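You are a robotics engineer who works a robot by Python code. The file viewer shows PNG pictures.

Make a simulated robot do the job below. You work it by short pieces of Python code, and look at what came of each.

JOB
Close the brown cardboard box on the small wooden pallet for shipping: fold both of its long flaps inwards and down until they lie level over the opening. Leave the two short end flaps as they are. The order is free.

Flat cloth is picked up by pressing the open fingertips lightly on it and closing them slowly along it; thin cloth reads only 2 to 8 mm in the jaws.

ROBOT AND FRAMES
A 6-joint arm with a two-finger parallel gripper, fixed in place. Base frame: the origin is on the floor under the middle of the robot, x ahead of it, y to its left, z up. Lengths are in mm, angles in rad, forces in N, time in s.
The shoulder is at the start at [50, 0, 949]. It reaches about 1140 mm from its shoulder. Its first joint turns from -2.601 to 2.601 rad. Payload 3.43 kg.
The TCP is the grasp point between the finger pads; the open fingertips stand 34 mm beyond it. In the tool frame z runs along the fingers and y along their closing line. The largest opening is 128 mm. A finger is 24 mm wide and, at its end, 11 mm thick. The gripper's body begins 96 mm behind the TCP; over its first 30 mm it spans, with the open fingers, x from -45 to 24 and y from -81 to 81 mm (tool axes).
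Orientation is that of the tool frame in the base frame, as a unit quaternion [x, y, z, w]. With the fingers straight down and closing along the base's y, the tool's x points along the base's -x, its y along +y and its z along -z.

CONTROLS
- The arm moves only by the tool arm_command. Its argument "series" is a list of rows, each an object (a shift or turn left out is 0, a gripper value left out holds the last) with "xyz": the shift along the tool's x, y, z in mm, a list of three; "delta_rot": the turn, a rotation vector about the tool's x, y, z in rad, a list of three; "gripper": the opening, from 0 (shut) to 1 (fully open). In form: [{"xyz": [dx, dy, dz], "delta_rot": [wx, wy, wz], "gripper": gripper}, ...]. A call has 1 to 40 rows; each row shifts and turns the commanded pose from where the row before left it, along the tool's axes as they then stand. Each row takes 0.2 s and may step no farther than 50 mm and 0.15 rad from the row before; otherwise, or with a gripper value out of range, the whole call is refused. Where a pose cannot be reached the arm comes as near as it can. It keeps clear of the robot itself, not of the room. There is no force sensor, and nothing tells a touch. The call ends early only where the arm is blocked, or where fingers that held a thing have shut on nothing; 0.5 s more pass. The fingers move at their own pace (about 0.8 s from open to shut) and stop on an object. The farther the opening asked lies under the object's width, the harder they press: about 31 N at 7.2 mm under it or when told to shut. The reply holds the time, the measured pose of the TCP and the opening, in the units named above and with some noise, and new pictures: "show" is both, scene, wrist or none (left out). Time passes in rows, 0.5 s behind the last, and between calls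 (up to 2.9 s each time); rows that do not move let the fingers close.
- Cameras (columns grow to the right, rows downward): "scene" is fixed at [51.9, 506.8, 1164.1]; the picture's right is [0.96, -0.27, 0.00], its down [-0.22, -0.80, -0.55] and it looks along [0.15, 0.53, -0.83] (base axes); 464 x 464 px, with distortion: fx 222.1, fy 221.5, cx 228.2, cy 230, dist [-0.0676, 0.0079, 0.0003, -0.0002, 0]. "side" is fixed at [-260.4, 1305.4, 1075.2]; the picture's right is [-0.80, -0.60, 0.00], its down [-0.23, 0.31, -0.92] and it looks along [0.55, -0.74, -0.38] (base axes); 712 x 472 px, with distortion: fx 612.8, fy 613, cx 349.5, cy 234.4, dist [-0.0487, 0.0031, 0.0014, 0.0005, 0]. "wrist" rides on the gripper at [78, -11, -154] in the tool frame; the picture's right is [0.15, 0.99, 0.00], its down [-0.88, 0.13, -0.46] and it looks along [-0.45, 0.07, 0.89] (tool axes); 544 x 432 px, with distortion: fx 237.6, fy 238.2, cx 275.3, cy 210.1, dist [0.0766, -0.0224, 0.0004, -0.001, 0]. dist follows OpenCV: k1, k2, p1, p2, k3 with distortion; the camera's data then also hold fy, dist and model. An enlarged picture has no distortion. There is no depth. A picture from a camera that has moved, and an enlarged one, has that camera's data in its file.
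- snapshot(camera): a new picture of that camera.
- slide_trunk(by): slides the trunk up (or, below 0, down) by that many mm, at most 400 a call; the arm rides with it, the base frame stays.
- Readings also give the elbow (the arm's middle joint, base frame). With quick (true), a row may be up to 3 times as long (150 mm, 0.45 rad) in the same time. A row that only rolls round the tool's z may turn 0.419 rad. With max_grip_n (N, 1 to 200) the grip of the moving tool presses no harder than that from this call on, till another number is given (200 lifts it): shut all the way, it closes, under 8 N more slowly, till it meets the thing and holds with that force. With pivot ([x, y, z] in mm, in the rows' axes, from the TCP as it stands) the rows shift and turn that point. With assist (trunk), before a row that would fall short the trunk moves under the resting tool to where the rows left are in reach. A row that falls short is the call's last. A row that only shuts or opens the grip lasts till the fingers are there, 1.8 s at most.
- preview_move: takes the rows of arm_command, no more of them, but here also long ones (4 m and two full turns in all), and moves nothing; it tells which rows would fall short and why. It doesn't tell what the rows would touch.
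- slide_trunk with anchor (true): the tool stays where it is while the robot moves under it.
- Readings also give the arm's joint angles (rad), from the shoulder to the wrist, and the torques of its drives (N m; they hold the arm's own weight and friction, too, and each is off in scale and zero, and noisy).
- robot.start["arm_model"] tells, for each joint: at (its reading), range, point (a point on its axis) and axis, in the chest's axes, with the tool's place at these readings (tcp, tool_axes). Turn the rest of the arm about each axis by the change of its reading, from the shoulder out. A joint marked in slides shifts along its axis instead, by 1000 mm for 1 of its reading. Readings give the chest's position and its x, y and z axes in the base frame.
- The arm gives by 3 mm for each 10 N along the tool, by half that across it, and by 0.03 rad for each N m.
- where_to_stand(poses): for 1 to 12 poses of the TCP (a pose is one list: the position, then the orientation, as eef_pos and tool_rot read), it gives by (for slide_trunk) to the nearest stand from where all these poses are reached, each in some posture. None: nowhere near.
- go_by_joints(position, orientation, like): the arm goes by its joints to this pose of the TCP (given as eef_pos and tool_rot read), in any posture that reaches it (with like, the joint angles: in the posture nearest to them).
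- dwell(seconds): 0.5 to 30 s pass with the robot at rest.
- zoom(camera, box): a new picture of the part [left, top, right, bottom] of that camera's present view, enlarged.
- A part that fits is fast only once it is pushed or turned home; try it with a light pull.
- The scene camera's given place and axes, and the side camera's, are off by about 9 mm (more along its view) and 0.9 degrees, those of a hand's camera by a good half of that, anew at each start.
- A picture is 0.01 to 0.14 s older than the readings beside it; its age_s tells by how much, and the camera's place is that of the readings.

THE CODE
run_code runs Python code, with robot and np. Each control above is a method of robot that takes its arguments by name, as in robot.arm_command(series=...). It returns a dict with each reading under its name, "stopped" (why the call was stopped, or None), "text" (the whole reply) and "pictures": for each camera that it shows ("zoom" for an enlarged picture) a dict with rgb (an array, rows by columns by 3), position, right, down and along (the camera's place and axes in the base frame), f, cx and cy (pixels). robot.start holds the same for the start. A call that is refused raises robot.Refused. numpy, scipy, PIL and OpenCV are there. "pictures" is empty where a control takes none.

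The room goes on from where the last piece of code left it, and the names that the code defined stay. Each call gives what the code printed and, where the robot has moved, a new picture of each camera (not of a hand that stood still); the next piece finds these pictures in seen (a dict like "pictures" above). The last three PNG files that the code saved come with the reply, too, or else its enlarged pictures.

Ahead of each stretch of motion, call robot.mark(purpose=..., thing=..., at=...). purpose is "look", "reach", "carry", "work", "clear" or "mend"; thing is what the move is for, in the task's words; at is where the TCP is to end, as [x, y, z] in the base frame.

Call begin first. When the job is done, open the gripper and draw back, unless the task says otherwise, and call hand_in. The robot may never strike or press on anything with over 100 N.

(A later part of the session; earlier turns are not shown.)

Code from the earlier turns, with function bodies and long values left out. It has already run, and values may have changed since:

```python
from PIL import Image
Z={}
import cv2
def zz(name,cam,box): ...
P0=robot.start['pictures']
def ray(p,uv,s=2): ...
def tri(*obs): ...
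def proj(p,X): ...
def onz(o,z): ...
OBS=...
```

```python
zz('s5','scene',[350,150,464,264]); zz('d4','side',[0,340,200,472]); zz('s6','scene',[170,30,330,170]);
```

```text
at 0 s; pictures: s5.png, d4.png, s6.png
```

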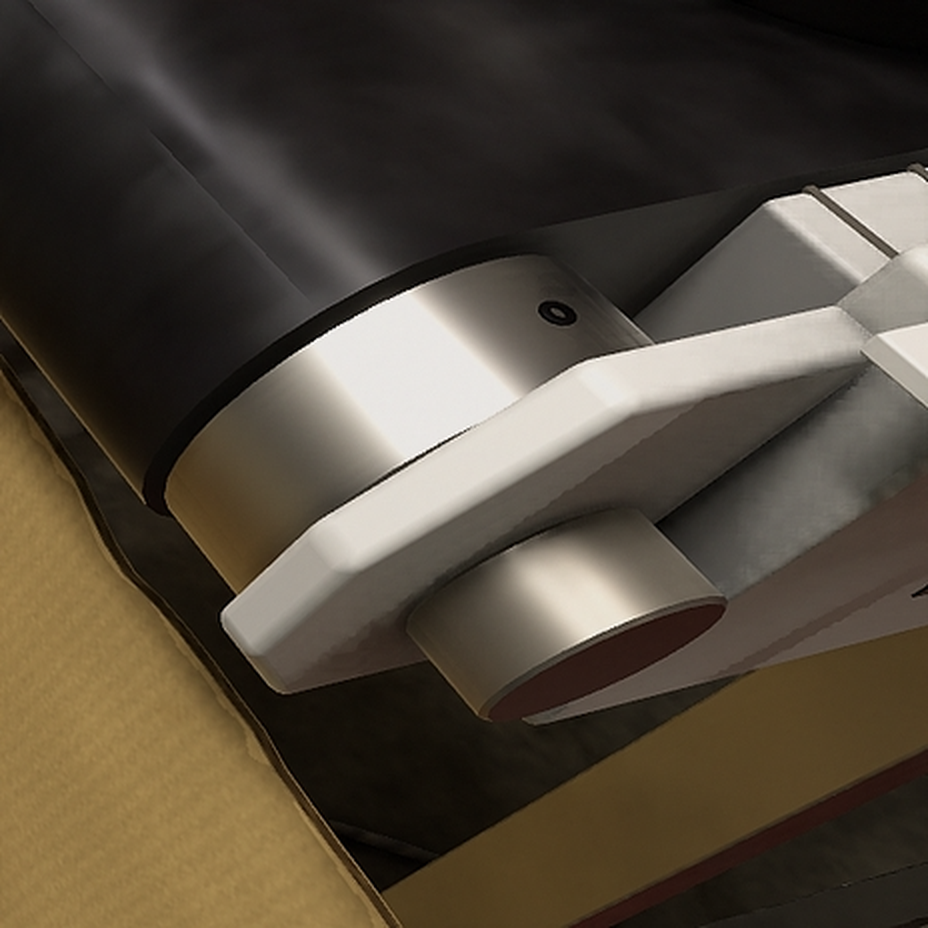

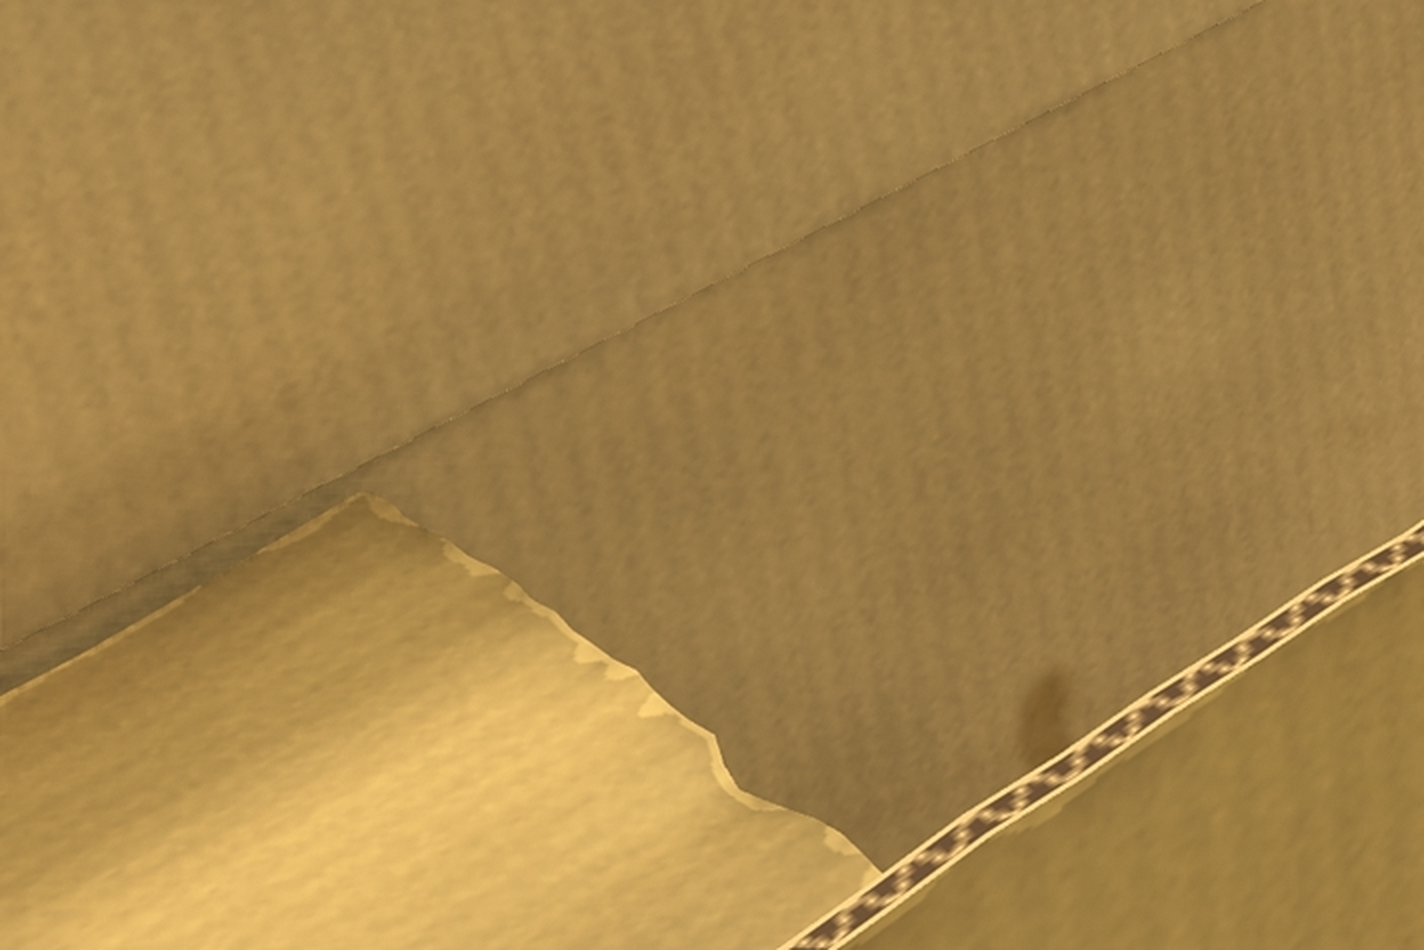

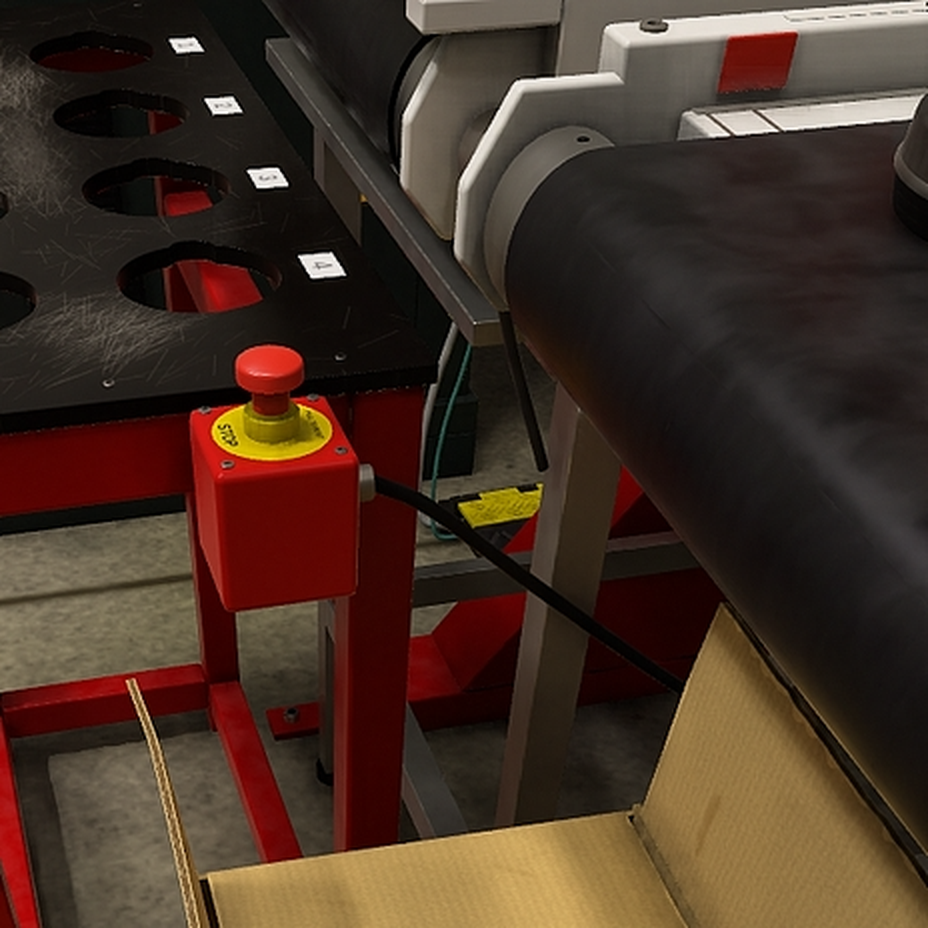

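```python
from scipy.optimize import least_squares
from scipy.spatial.transform import Rotation as Rot
def camof(n):
    if n in('scene','side','wrist'): return n
    return {'s':'scene','d':'side','w':'wrist'}[n[0]]
cams=['scene','side','wrist']
tcp=np.array([-81.2,588.0,856.8])
known=[ # fingertip corners
 (tcp+[12,-64,-34],('d2',(757,481))),(tcp+[-12,-64,-34],('d2',(935,512))),
 (tcp+[12,-64,-34],('s4',(618,708))),(tcp+[12,64,-34],('s4',(616,163))),(tcp+[-12,64,-34],('s4',(530,183))),
 (tcp+[-12,-64,-34],('w1',(119,137))),(tcp+[12,-64,-34],('w1',(122,280))),
 (tcp+[-12,64,-34],('w1',(980,257))),(tcp+[12,64,-34],('w1',(940,386))),
]
free={
'bolt':[('sB',(222,392),1),('w1',(230,357))],
'sf':[('s3',(820,608)),('d4',(363,492))],
'screw':[('s5',(557,312)),('d3',(881,309))],
'plate_up':[('s5',(330,545)),('d3',(1130,418))],
'plate_lo':[('s5',(238,635)),('d3',(1133,553))],
'plate_top':[('s5',(603,385)),('d3',(1040,236))],
'block1':[('s1',(238,231)),('w1',(647,86))],
'block2':[('s1',(347,697)),('w1',(444,60))],
'ramp':[('s1',(161,241)),('w1',(671,17))],
'strip':[('s5',(872,337)),('d3',(1005,139))],
}
def boxpt(b,u,v,z):
    c,s=np.cos(b[2]),np.sin(b[2]); return np.array([b[0]+c*u-s*v,b[1]+s*u+c*v,z])
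def model(b):
    x0,y0,yaw,W,L,H,F,aA,aB,z0,g,t=b
    B=lambda u,v,z:boxpt(b,u,v,z)
    At=lambda v:B(t/2-F*np.sin(aA),v,H+F*np.cos(aA))
    Bt=lambda v:B(W-t/2+F*np.sin(aB),v,H+F*np.cos(aB))
    return [(At(g),OBS['A tip near'],1),(B(0,0,H),OBS['A wall corner near (outer)'],1),(Bt(g),OBS['B tip near'],1),
      (B(W,0,H),OBS['B wall corner near'],1),(B(W-t,g,H),OBS['B hinge near inner'],1),(B(0,0,z0),OBS['bottom near A'],1),
      (B(0,L,H),[('w2',(902,497))],1),(B(0,L,z0),[('w2',(346,85))],1),(At(L-g),[('s3',(81,247))],5),(Bt(L-g),[('s3',(841,149))],4),(B(W-t/2,L,H),[('s3',(729,407))],1.5)]
def res_ray(X,o,cp):
    a,d=ray(*o); i=cams.index(camof(o[0])); a=a+cp[i,:3]; d=Rot.from_rotvec(cp[i,3:]).apply(d)
    return np.cross(X-a,d)
def fun(x):
    cp=x[:18].reshape(3,6); b=x[18:30]; fp=x[30:].reshape(-1,3); r=[]
    sg=np.array([[6]*3+[.009]*3,[6]*3+[.009]*3,[3.5]*3+[.006]*3]); r+=list((cp/sg).ravel())
    for X,o in known: r+=list(res_ray(X,o,cp)/1.0)
    for X,os_,s in model(b):
        for o in os_: r+=list(res_ray(X,o,cp)/s)
    for X,os_ in zip(fp,free.values()):
        for o in os_: r+=list(res_ray(X,o,cp)/1.3)
    r.append((b[11]-6)/1)
    return np.array(r)
x0=np.r_[np.zeros(18),[107,540,-.05,353,690,550,170,.1,.1,160,14,6],np.concatenate([tri(*o)[0] for o in free.values()])]
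S=least_squares(fun,x0,x_scale='jac',loss='soft_l1')
np.set_printoptions(suppress=True,precision=3,linewidth=150)
CP=S.x[:18].reshape(3,6);BX=S.x[18:30]
sd=np.sqrt(np.diag(np.linalg.inv(S.jac.T@S.jac)))
print(CP);print(BX);print(sd[18:30]);print(S.cost,np.abs(S.fun).max())
for k,X in zip(free,S.x[30:].reshape(-1,3)): print(k,X)
for X,o,s in model(BX): print(X,[np.linalg.norm(res_ray(X,q,CP)).round(1) for q in o])
```

```text
[[  1.542   9.009 -17.55   -0.012   0.002   0.016]
 [ -1.123  -1.151   2.205  -0.006  -0.001  -0.01 ]
 [ -2.622   1.719  -5.485   0.003  -0.003   0.   ]]
[ 99.168 541.519  -0.034 336.048 641.848 565.695 163.565   0.114   0.082 159.488  13.001   5.33 ]
[1.636 1.255 0.004 2.494 4.565 2.585 1.658 0.007 0.01  5.837 0.799 0.955]
12.386965947452241 2.9250356032733458
bolt [397.007 373.762  39.077]
sf [ 439.532 1011.946  564.26 ]
screw [351.812 645.895 945.557]
plate_up [302.856 621.869 923.835]
plate_lo [303.419 621.304 894.77 ]
plate_top [326.918 621.561 959.76 ]
block1 [ 91.668 670.141 124.31 ]
block2 [ 90.804 530.086 134.003]
ramp [ 66.627 689.708  20.463]
strip [346.809 609.33  977.614]
[ 83.653 555.063 728.195] [np.float64(0.1), np.float64(0.4), np.float64(0.3)]
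[ 99.168 541.519 565.695] [np.float64(0.3), np.float64(0.3), np.float64(0.7)]
[446.14  542.556 728.715] [np.float64(0.5), np.float64(0.6)]
[435.016 529.931 565.695] [np.float64(0.3), np.float64(0.6)]
[430.138 543.108 565.695] [np.float64(0.1), np.float64(1.2)]
[ 99.168 541.519 159.488] [np.float64(0.5), np.float64(0.7)]
[ 121.3   1182.985  565.695] [np.float64(0.7)]
[ 121.3   1182.985  159.488] [np.float64(0.5)]
[ 104.888 1170.543  728.195] [np.float64(5.6)]
[ 467.375 1158.036  728.715] [np.float64(4.2)]
[ 454.485 1171.49   565.695] [np.float64(0.4)]
at 0 s; pictures: none, as the robot has not moved
```

```python
def cray(o,cam=None):
    a,d=ray(*o); i=cams.index(cam or camof(o[0])); return a+CP[i,:3],Rot.from_rotvec(CP[i,3:]).apply(d)
def cplane(o,ax,val,cam=None):
    a,d=cray(o,cam); return (a+d*(val-a[ax])/d[ax]).round(1)
def vert(o1,o2):
    a,d=cray(o1);b,e=cray(o2); t=np.linalg.solve(np.c_[d[:2],-e[:2]],(b-a)[:2]); return (a+t[0]*d).round(),(b+t[1]*e).round()
print('strip outer corner',cplane(('d3',(1141,119)),2,977.6))
print('leg',vert(('s2',(620,75)),('side',(352,400))),vert(('s2',(712,210)),('side',(410,380))),vert(('s2',(620,75)),('side',(381,400))))
for y in (580,590,600): print('stub',cplane(('s5',(607,660)),1,y))
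print('beam lower corner',[cplane(('s5',(530,722)),1,y) for y in(590,600,615)])
print('belt far',cplane(('s6',(583,139)),2,945.5))
print('black box on hand', [cplane(('s4',(358,285)),2,z) for z in (1000,1020,1040)])
zz('d5','side',[500,0,712,140]);zz('s7','scene',[380,190,464,330]);
```

```text
strip outer corner [350.2 558.7 977.6]
leg (array([617., 637., 557.]), array([617., 637., 714.])) (array([589., 591., 583.]), array([589., 591., 726.])) (array([584., 630., 591.]), array([584., 630., 719.]))
stub [298.2 580.  951.2]
stub [336.3 590.  920.7]
stub [374.4 600.  890.3]
beam lower corner [array([342. , 590. , 896.8]), array([380.9, 600. , 863.2]), array([439.3, 615. , 812.7])]
belt far [ 352.4 1199.2  945.5]
black box on hand [array([ -32.8,  570. , 1000. ]), array([ -21. ,  562.6, 1020. ]), array([  -9.3,  555.2, 1040. ])]
at 0 s; pictures: d5.png, s7.png
```

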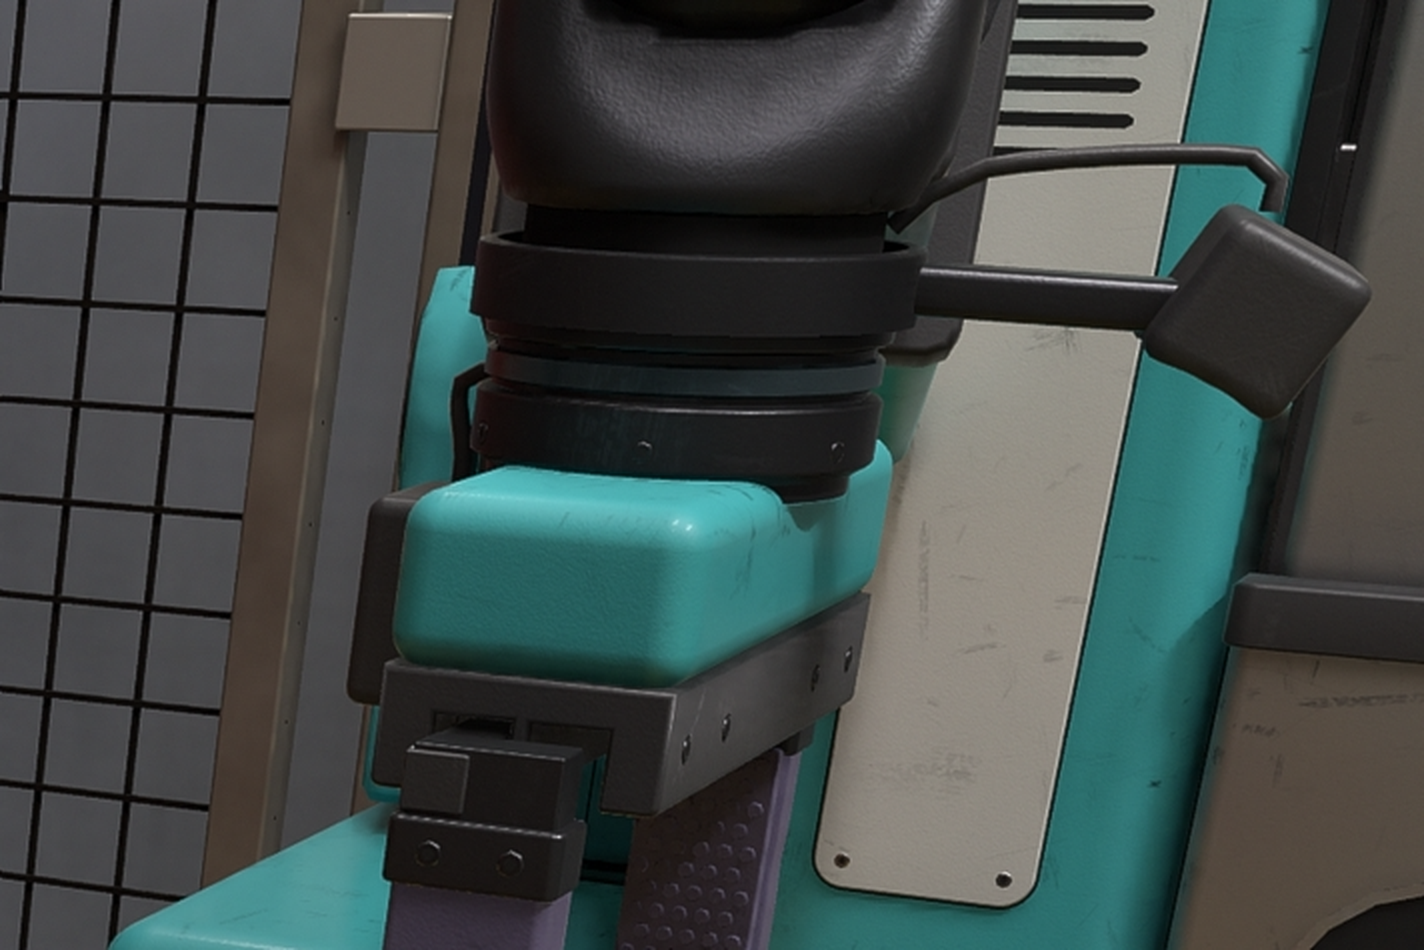

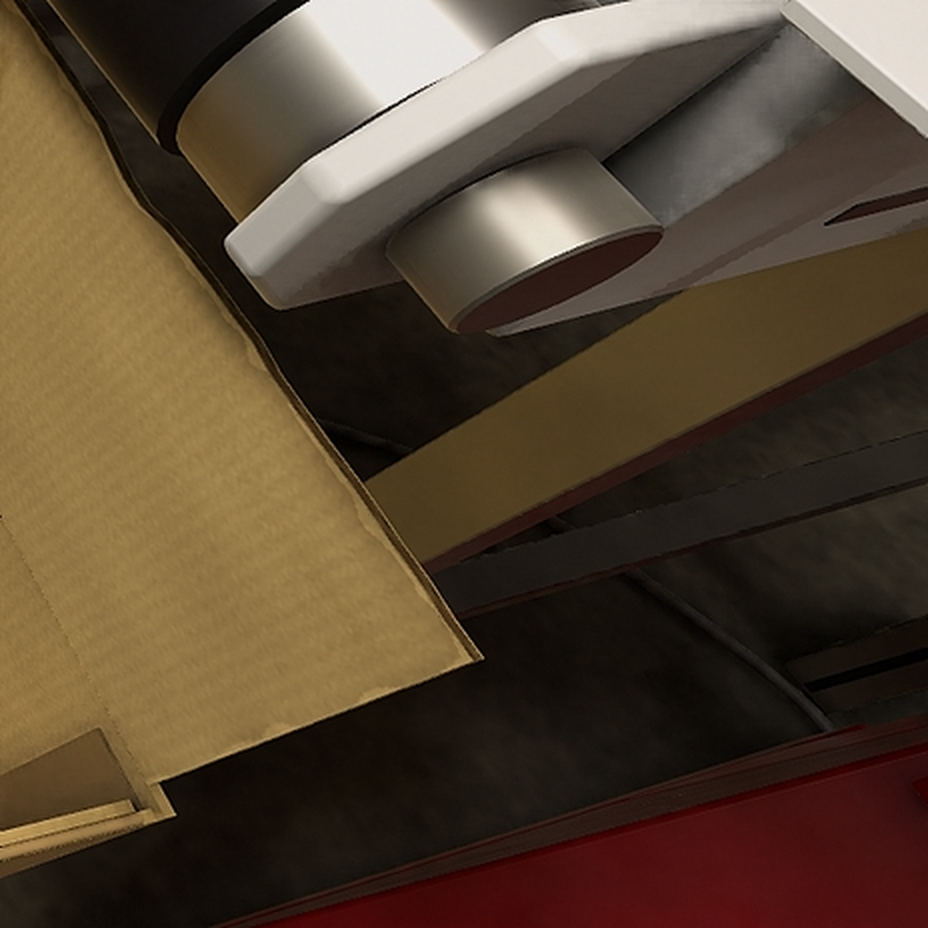

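```python
from scipy.spatial.transform import Slerp
from scipy.interpolate import CubicSpline
W_,L_,H_,F_=BX[3],BX[4],BX[5],BX[6]
Bp=lambda u,v,z:boxpt(BX,u,v,z)
def ori(tilt):
    t=np.radians(tilt); M=np.array([[0,-np.cos(t),-np.sin(t)],[-1,0,0],[0,np.sin(t),-np.cos(t)]]).T
    return Rot.from_rotvec([0,0,BX[2]])*Rot.from_matrix(M)
def pose(u,v,z,tilt):
    R=ori(tilt); return Bp(u,v,z)-R.apply([0,0,34]),R
def rows_of(start,poses,grip=None):
    p,R=start; rows=[]
    for q,Q in poses:
        row={'xyz':R.inv().apply(q-p).tolist(),'delta_rot':(R.inv()*Q).as_rotvec().tolist()}
        if grip is not None: row['gripper']=grip
        rows.append(row); p,R=q,Q
    return rows
def cur(r): return np.array(r['eef_pos'],float),Rot.from_quat(r['tool_rot'])
def tobox(X):
    d=Rot.from_rotvec([0,0,-BX[2]]).apply(np.array(X)-[BX[0],BX[1],0]); return d.round(1)
def tip(r):
    p,R=cur(r); return tobox(p+R.apply([0,0,34]))
def arc(side,phi,r,v,tilt):
    f=np.radians(phi); u=2.7+r*np.sin(f)-3*np.cos(f)-9; z=H_+r*np.cos(f)+3*np.sin(f)+12*np.sin(np.radians(tilt))
    return pose(u if side=='A' else W_-u,v,z,tilt)
an=np.linspace(0,2*np.pi,16,endpoint=False)
HP=[[x,y,z] for x in(-30,26) for y in(-81,-40,0,40,81) for z in(-96,-145)]+[[-52,y,z] for y in(-25,25) for z in(-96,-150)]+[[x,y,z] for x in(65,105) for y in(-30,10) for z in(-140,-190)]
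HP+=[[rr*np.cos(a),rr*np.sin(a),z] for rr,z in((42,-150),(42,-185),(55,-210),(60,-246),(50,-285)) for a in an]
HP=np.array(HP,float)
OB={'conv':([298,585,850],[1500,1250,980]),'strip':([345,555,925],[900,620,1030]),'leg':([578,585,0],[640,645,860])}
def clear(poses):
    out={k:1e9 for k in OB}; ext=[]
    for p,R in poses:
        X=p+R.apply(HP)
        for k,(lo,hi) in OB.items(): out[k]=min(out[k],round(float(np.linalg.norm(np.maximum(np.maximum(lo-X,X-hi),0),axis=1).min())))
        ext.append(np.linalg.norm(p-R.apply([0,0,246])-[50,0,949]))
    return out,round(min(ext)),round(max(ext))
s0=cur(robot.start)
preA=arc('A',-17,135,165,35)
N=14; sl=Slerp([0,1],Rot.concatenate([s0[1],preA[1]]))
t0=s0[0]+s0[1].apply([0,0,34]); t1=preA[0]+preA[1].apply([0,0,34]); tc=np.array([-25,680,715.])
appr=[]
for s in np.linspace(0,1,N+1)[1:]:
    R=sl(s); T=(1-s)**2*t0+2*s*(1-s)*tc+s*s*t1; appr.append((T-R.apply([0,0,34]),R))
swA=[arc('A',f,135,165,35) for f in np.linspace(-17,90,15)[1:]]
print(t1,clear(appr),clear(swA))
print(robot.preview_move(series=rows_of(s0,appr+swA,0))['text'])
for tl,v in((35,55),(38,60),(40,65),(45,70)):
    swB=[arc('B',f,130,v,tl) for f in np.linspace(-15,90,15)]
    print(tl,v,clear(swB))
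```

```text
[ 56.248 708.098 700.802] ({'conv': 163, 'strip': 219, 'leg': 443}, 548, 621) ({'conv': 30, 'strip': 89, 'leg': 265}, 547, 588)
every row is in reach
35 55 ({'conv': 33, 'strip': 53, 'leg': 58}, 514, 599)
38 60 ({'conv': 36, 'strip': 58, 'leg': 59}, 510, 595)
40 65 ({'conv': 36, 'strip': 61, 'leg': 58}, 509, 593)
45 70 ({'conv': 43, 'strip': 72, 'leg': 63}, 502, 585)
at 0 s; pictures: scene, wrist, side
```

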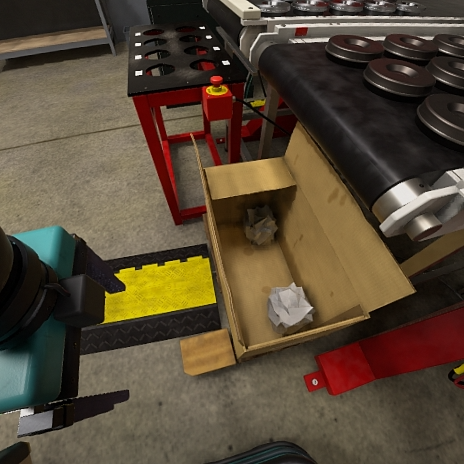

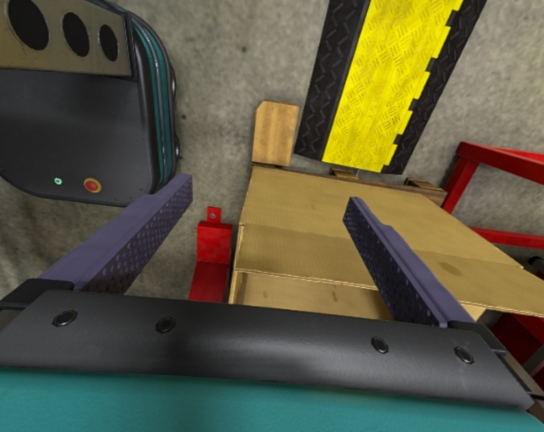

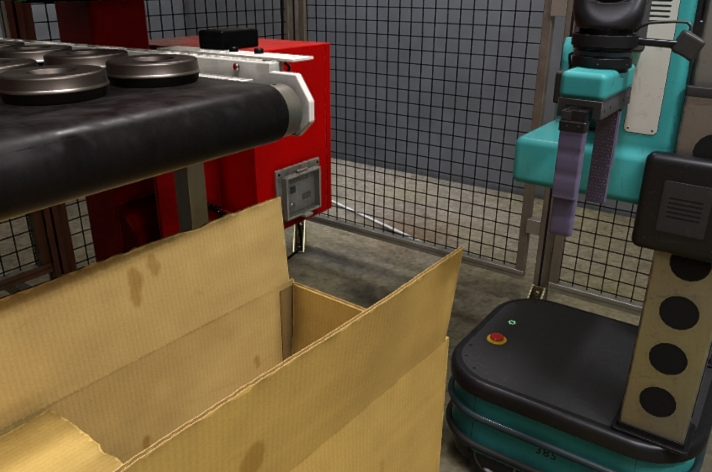

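```python
VA=152
preA=arc('A',-17,135,VA,35)
sl=Slerp([0,1],Rot.concatenate([s0[1],preA[1]]))
t1=preA[0]+preA[1].apply([0,0,34]); tc=np.array([-25,670,715.])
appr=[]
for s in np.linspace(0,1,N+1)[1:]:
    R=sl(s); T=(1-s)**2*t0+2*s*(1-s)*tc+s*s*t1; appr.append((T-R.apply([0,0,34]),R))
swA=[arc('A',f,135,VA,35) for f in np.linspace(-17,90,15)[1:]]
print(clear(appr),clear(swA),robot.preview_move(series=rows_of(s0,appr+swA,0))['text'])
robot.mark(purpose='reach',thing='nearer long flap of the cardboard box',at=preA[0].tolist())
r=robot.arm_command(series=rows_of(s0,appr,0)); CMD=appr[-1]
print(r['text'],tip(r),CMD[0])
```

```text
({'conv': 164, 'strip': 219, 'leg': 443}, 535, 620) ({'conv': 33, 'strip': 91, 'leg': 266}, 534, 576) every row is in reach
t: 3.3
eef_pos: [56.2, 676.7, 728.2]
tool_rot: [-0.663, 0.686, 0.209, 0.214]
gripper_width: 0.1
joint angles: [-1.567, 1.534, 0.0, 0.016, -0.016, -0.925, 0.033]
joint torques: [-1.31, 16.82, -0.48, -1.04, 0.03, 0.58, 0.02]
elbow: [52.5, 436.7, 934.7]
joints allow a turn about the tool's z of: [2.967, -2.967]
trunk travel left (down, up): [-424.0, 286.0]
chest position: [0.1, 0.5, 949.3]
chest axes: [[1.0, -0.0002, 0.0003], [0.0002, 1.0, -0.0001], [-0.0003, 0.0001, 1.0]] [-47.7 153.  700.3] [ 55.127 675.615 728.653]
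at 3 s; pictures: scene, wrist, side
```

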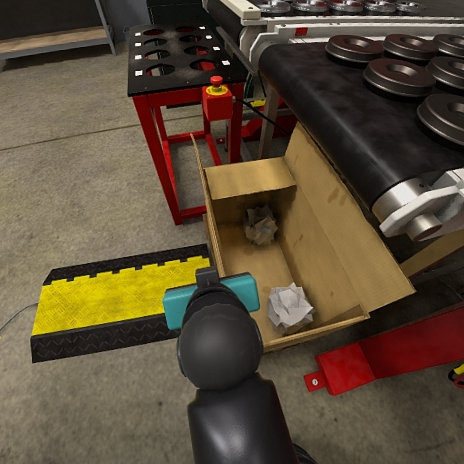

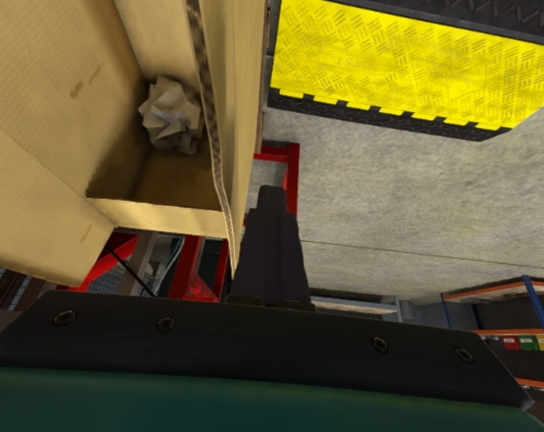

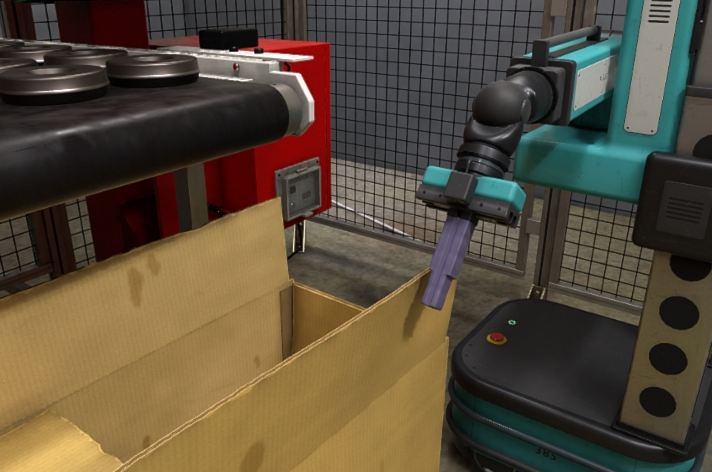

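```python
robot.mark(purpose='work',thing='nearer long flap of the cardboard box',at=swA[-1][0].tolist())
r=robot.arm_command(series=rows_of(CMD,swA[:9],0)); CMD=swA[8]
print(r['text'],tip(r),CMD[0])
```

```text
t: 5.5
eef_pos: [201.5, 670.5, 685.6]
tool_rot: [-0.663, 0.686, 0.21, 0.214]
gripper_width: 0.1
joint angles: [-1.299, 1.457, 0.0, 0.033, 0.183, -0.871, -0.314]
joint torques: [-1.45, 17.85, -0.84, -3.95, 0.22, 0.44, 0.11]
elbow: [170.6, 436.4, 897.5]
joints allow a turn about the tool's z of: [3.316, -2.618]
trunk travel left (down, up): [-424.0, 286.0]
chest position: [0.2, 0.5, 949.3]
chest axes: [[1.0, -0.0002, 0.0002], [0.0002, 1.0, -0.0001], [-0.0002, 0.0001, 1.0]] [ 97.7 151.9 657.7] [201.593 670.562 686.298]
at 6 s; pictures: scene, wrist, side
```

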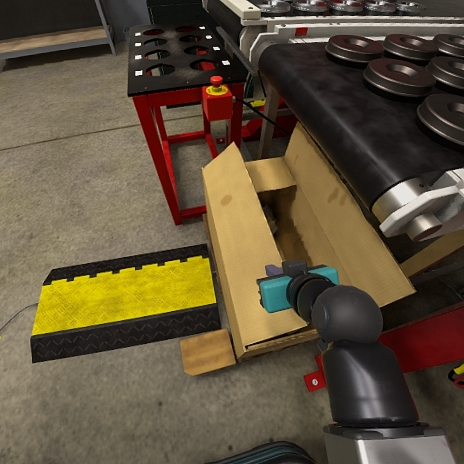

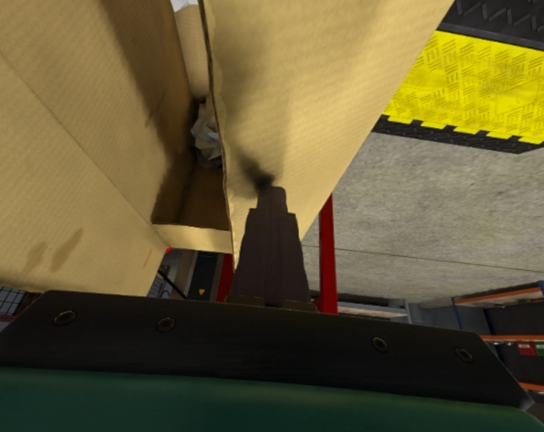

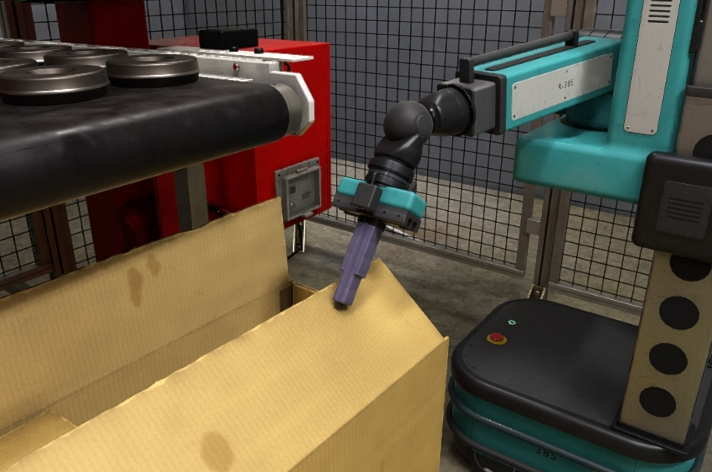

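```python
r=robot.arm_command(series=rows_of(CMD,swA[9:],0)); CMD=swA[-1]
print(r['text'],tip(r),CMD[0])
from PIL import ImageDraw
def corr(p,cam):
    i=cams.index(cam); q=dict(p)
    if cam=='wrist': return q
    R=Rot.from_rotvec(CP[i,3:]); q['position']=p['position']+CP[i,:3]
    for k in('right','down','along'): q[k]=R.apply(np.array(p[k]))
    return q
def flap_pt(side,phi,v,rr=None):
    rr=F_ if rr is None else rr
    f=np.radians(phi); u=2.7+rr*np.sin(f); return Bp(u if side=='A' else W_-u,v,H_+rr*np.cos(f))
def over(name,cam,box,sides='A',angs=(70,80,90,100)):
    p=zz(name,cam,box); q=corr(p,cam); im=Image.open(name+'.png'); d=ImageDraw.Draw(im)
    for s in sides:
        for a in angs:
            for v in(13,L_-13):
                x,y=(proj(q,flap_pt(s,a,v))[0]+.5)*2-.5
                c='red' if s=='A' else 'blue'
                d.ellipse([x-2,y-2,x+2,y+2],fill=c); d.text((x+(5 if s=='A' else -22),y-5),str(a),fill=c)
    im.save(name+'.png')
over('d6','side',[260,240,470,380]); over('s8','scene',[190,130,310,230])
```

```text
t: 6.9
eef_pos: [232.9, 672.4, 604.3]
tool_rot: [-0.663, 0.686, 0.21, 0.215]
gripper_width: 0.1
joint angles: [-1.246, 1.319, 0.0, 0.058, 0.25, -0.745, -0.426]
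joint torques: [-1.72, 17.56, -1.28, -7.27, 0.26, 0.39, 0.09]
elbow: [200.1, 434.6, 830.8]
joints allow a turn about the tool's z of: [3.316, -2.443]
trunk travel left (down, up): [-424.0, 286.0]
chest position: [0.2, 0.4, 949.3]
chest axes: [[1.0, -0.0002, 0.0002], [0.0002, 1.0, 0.0], [-0.0002, 0.0, 1.0]] [129.  154.9 576.4] [232.361 669.5   603.429]
at 7 s; pictures: scene, wrist, side, d6.png, s8.png
```

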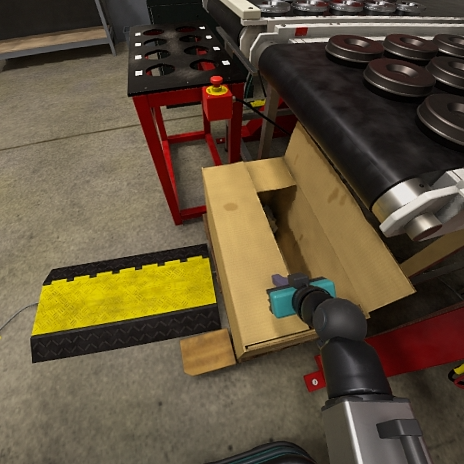

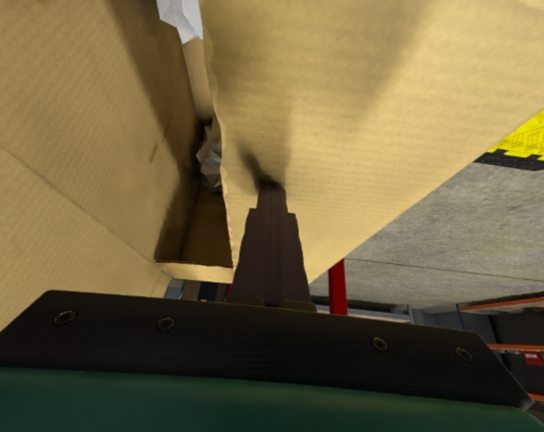

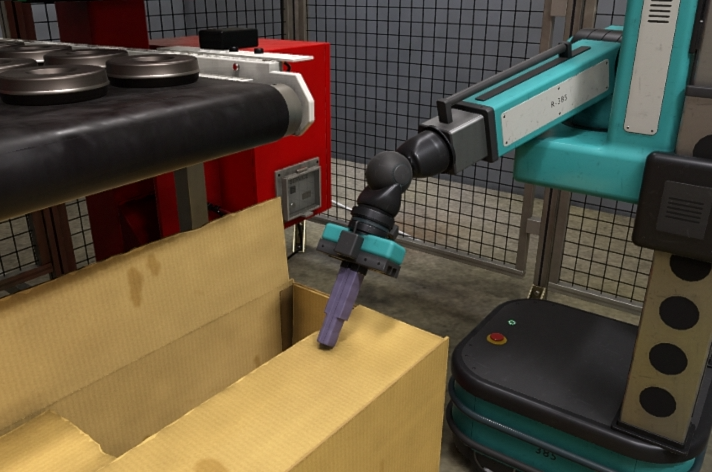

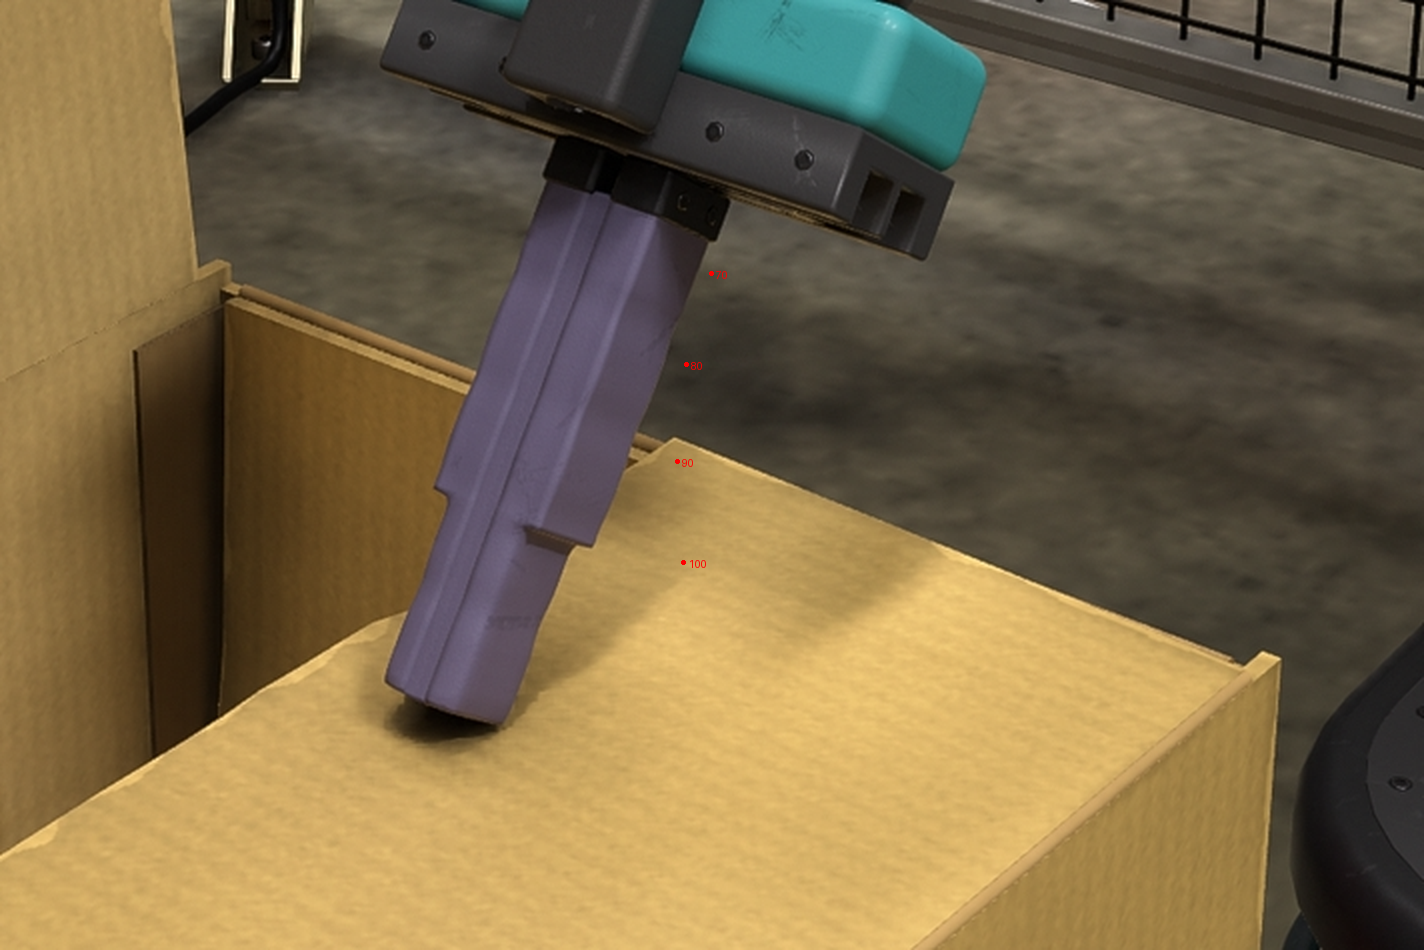

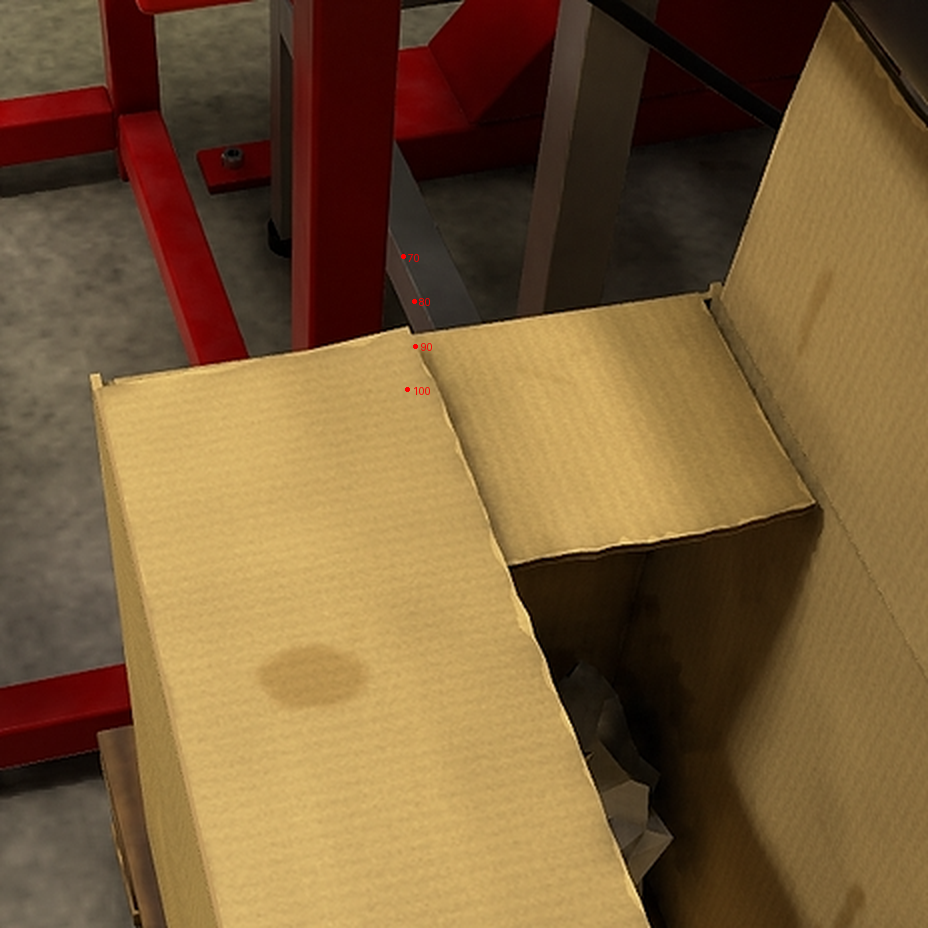

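```python
VB=60
fs=np.linspace(-15,90,15)
def tiltB(f): return np.interp(f,[-15,20,90],[38,37,30])
def vB(f): return np.interp(f,[-15,45,90],[VB,VB,VB+8])
swB=[arc('B',f,133,vB(f),tiltB(f)) for f in fs]
def tipof(P): return tobox(P[0]+P[1].apply([0,0,34]))
K=np.array([[*tipof(CMD),35],[140,148,620,35],[205,100,680,33],[285,32,728,30],[345,3,750,32],[384,22,732,36],[*tipof(swB[0]),38]])
def spl(K,n):
    d=np.r_[0,np.cumsum(np.linalg.norm(np.diff(K[:,:3],axis=0),axis=1))]; cs=CubicSpline(d,K,bc_type='natural')
    return [pose(*cs(s)) for s in np.linspace(0,d[-1],n+1)[1:]]
tr=spl(K,14)
for P in tr: print(tipof(P),clear([P]))
print(clear(swB))
pv=robot.preview_move(series=rows_of(CMD,tr+swB[1:],0))['text'];print(pv)
if 'every row' in pv:
    robot.mark(purpose='reach',thing='farther long flap of the cardboard box',at=tr[-1][0].tolist())
    r=robot.arm_command(series=rows_of(CMD,tr[:2],0)); CMD=tr[1]
    print(r['stopped'],tip(r))
    over('d6','side',[260,240,470,380]); over('s8','scene',[190,130,310,230])
```

```text
[135.1 150.4 606.1] ({'conv': 33, 'strip': 88, 'leg': 259}, 569, 569)
[146.8 143.9 632.3] ({'conv': 18, 'strip': 68, 'leg': 248}, 562, 562)
[165.1 131.  652.8] ({'conv': 17, 'strip': 44, 'leg': 230}, 555, 555)
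[187.1 114.3 669.1] ({'conv': 0, 'strip': 32, 'leg': 209}, 549, 549)
[209.6  96.2 682.7] ({'conv': 11, 'strip': 23, 'leg': 187}, 544, 544)
[230.8  78.4 695.2] ({'conv': 17, 'strip': 29, 'leg': 167}, 541, 541)
[251.4  60.6 707.4] ({'conv': 13, 'strip': 35, 'leg': 150}, 539, 539)
[272.5  42.5 720.2] ({'conv': 30, 'strip': 33, 'leg': 136}, 538, 538)
[295.2  23.7 734.4] ({'conv': 49, 'strip': 46, 'leg': 126}, 537, 537)
[320.6   7.9 746.8] ({'conv': 67, 'strip': 54, 'leg': 120}, 540, 540)
[349.5   3.4 749.5] ({'conv': 77, 'strip': 60, 'leg': 112}, 550, 550)
[377.3  14.7 738.5] ({'conv': 73, 'strip': 66, 'leg': 97}, 569, 569)
[387.   35.4 720.7] ({'conv': 57, 'strip': 65, 'leg': 79}, 585, 585)
[379.7  60.  700.8] ({'conv': 38, 'strip': 61, 'leg': 59}, 595, 595)
({'conv': 33, 'strip': 54, 'leg': 59}, 527, 595)
every row is in reach
None [146.8 143.7 631.3]
at 8 s; pictures: scene, wrist, side, d6.png, s8.png
```

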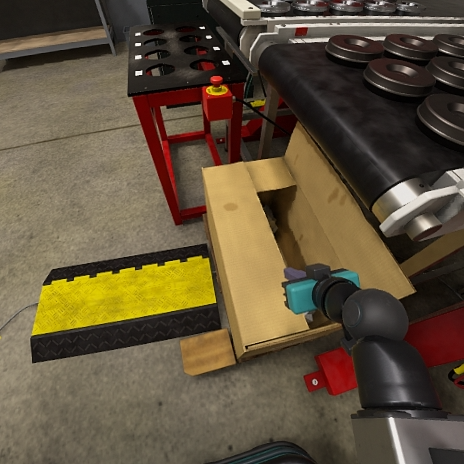

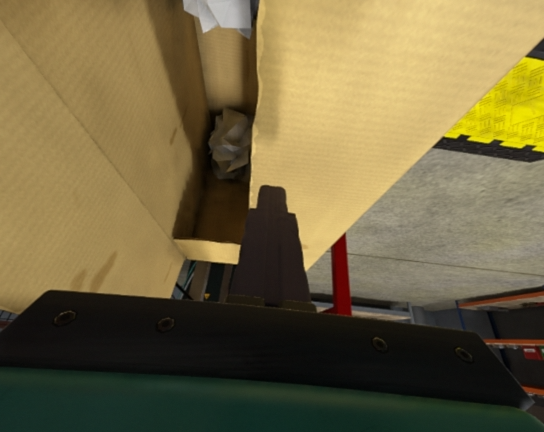

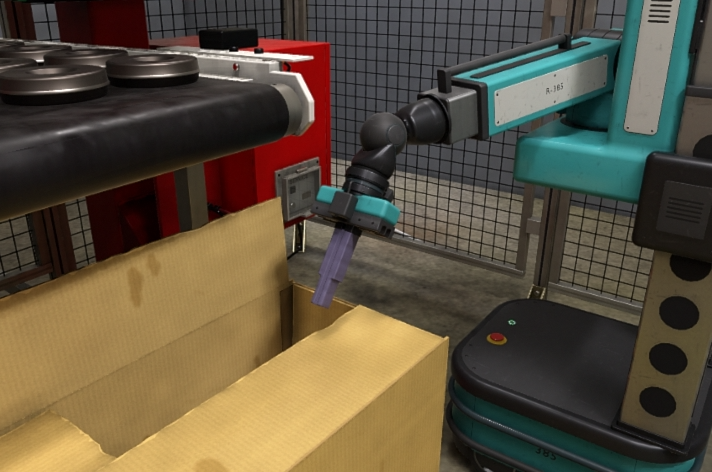

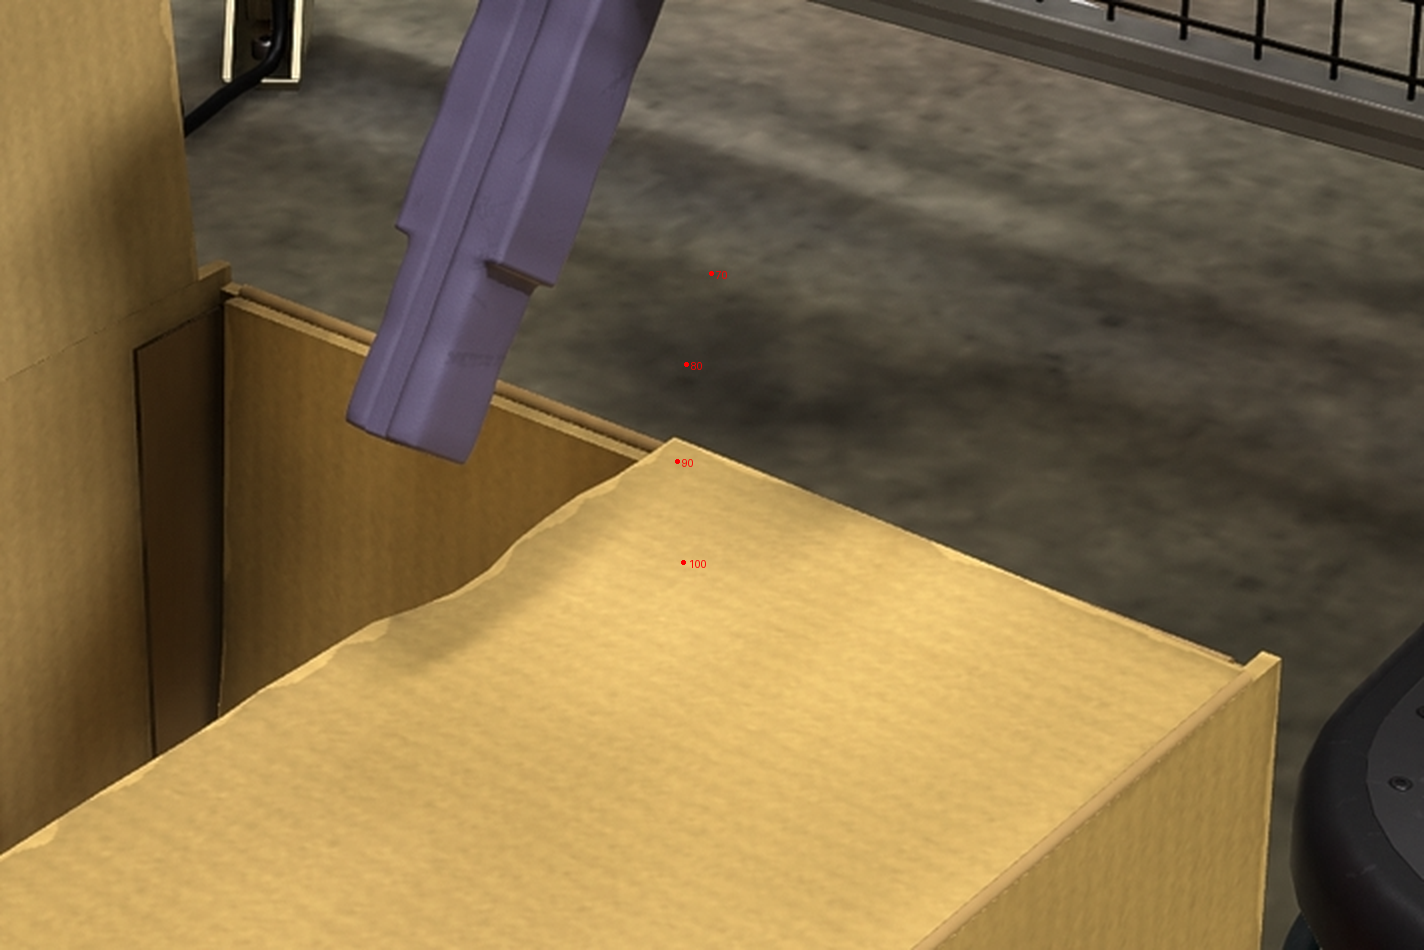

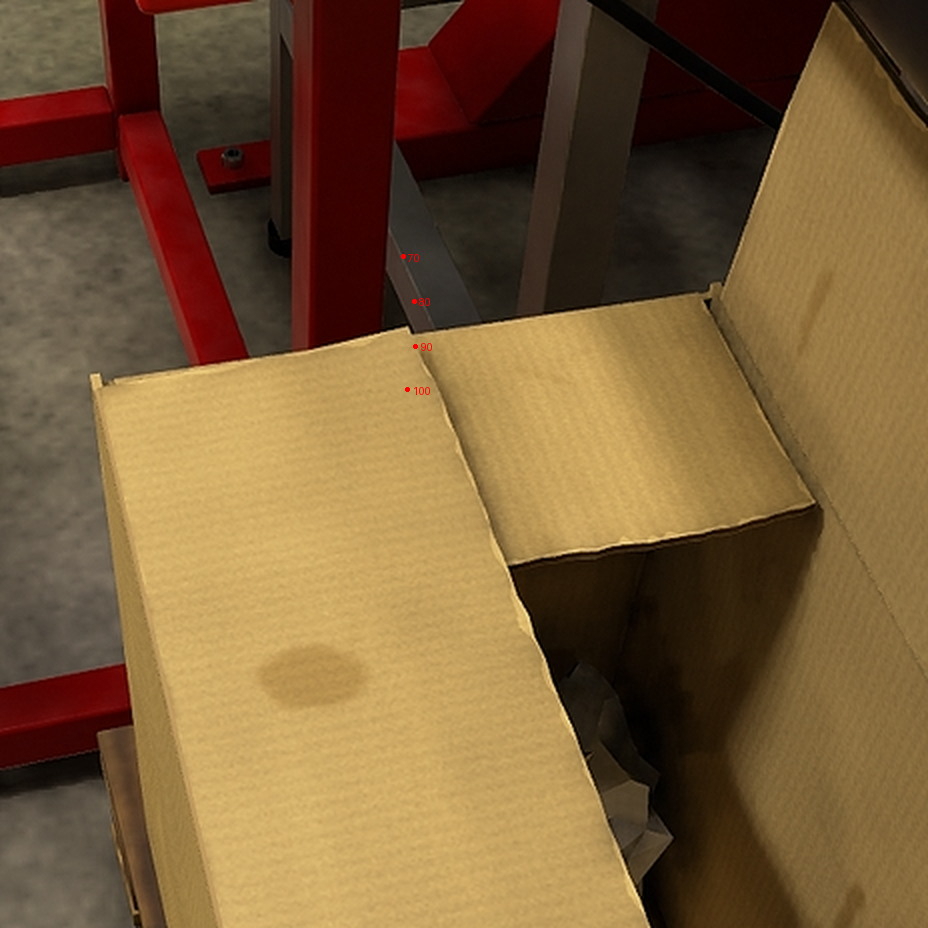

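```python
K=np.array([[*tipof(CMD),35],[183,106,642,34],[232,60,668,31],[286,20,720,29.5],[343,0,750,32],[384,20,733,36],[*tipof(swB[0]),38]])
tr=spl(K,11)
for P in tr: print(tipof(P),clear([P]))
print(robot.preview_move(series=rows_of(CMD,tr+swB[1:],0))['text'])
```

```text
[170.  119.3 638. ] ({'conv': 27, 'strip': 53, 'leg': 226}, 548, 548)
[193.7  95.4 646. ] ({'conv': 26, 'strip': 47, 'leg': 203}, 538, 538)
[217.3  73.  657.9] ({'conv': 32, 'strip': 49, 'leg': 181}, 532, 532)
[239.6  53.6 674.3] ({'conv': 42, 'strip': 47, 'leg': 163}, 529, 529)
[260.7  37.3 694.7] ({'conv': 37, 'strip': 55, 'leg': 148}, 529, 529)
[283.1  21.9 717.2] ({'conv': 49, 'strip': 51, 'leg': 136}, 530, 530)
[309.1   6.7 738.8] ({'conv': 67, 'strip': 60, 'leg': 127}, 533, 533)
[340.2  -0.1 749.9] ({'conv': 79, 'strip': 61, 'leg': 118}, 543, 543)
[373.2   9.8 741.9] ({'conv': 77, 'strip': 66, 'leg': 102}, 564, 564)
[387.3  32.2 722.8] ({'conv': 60, 'strip': 67, 'leg': 82}, 583, 583)
[379.7  60.  700.8] ({'conv': 38, 'strip': 61, 'leg': 59}, 595, 595)
every row is in reach
at 8 s; pictures: scene, wrist, side
```

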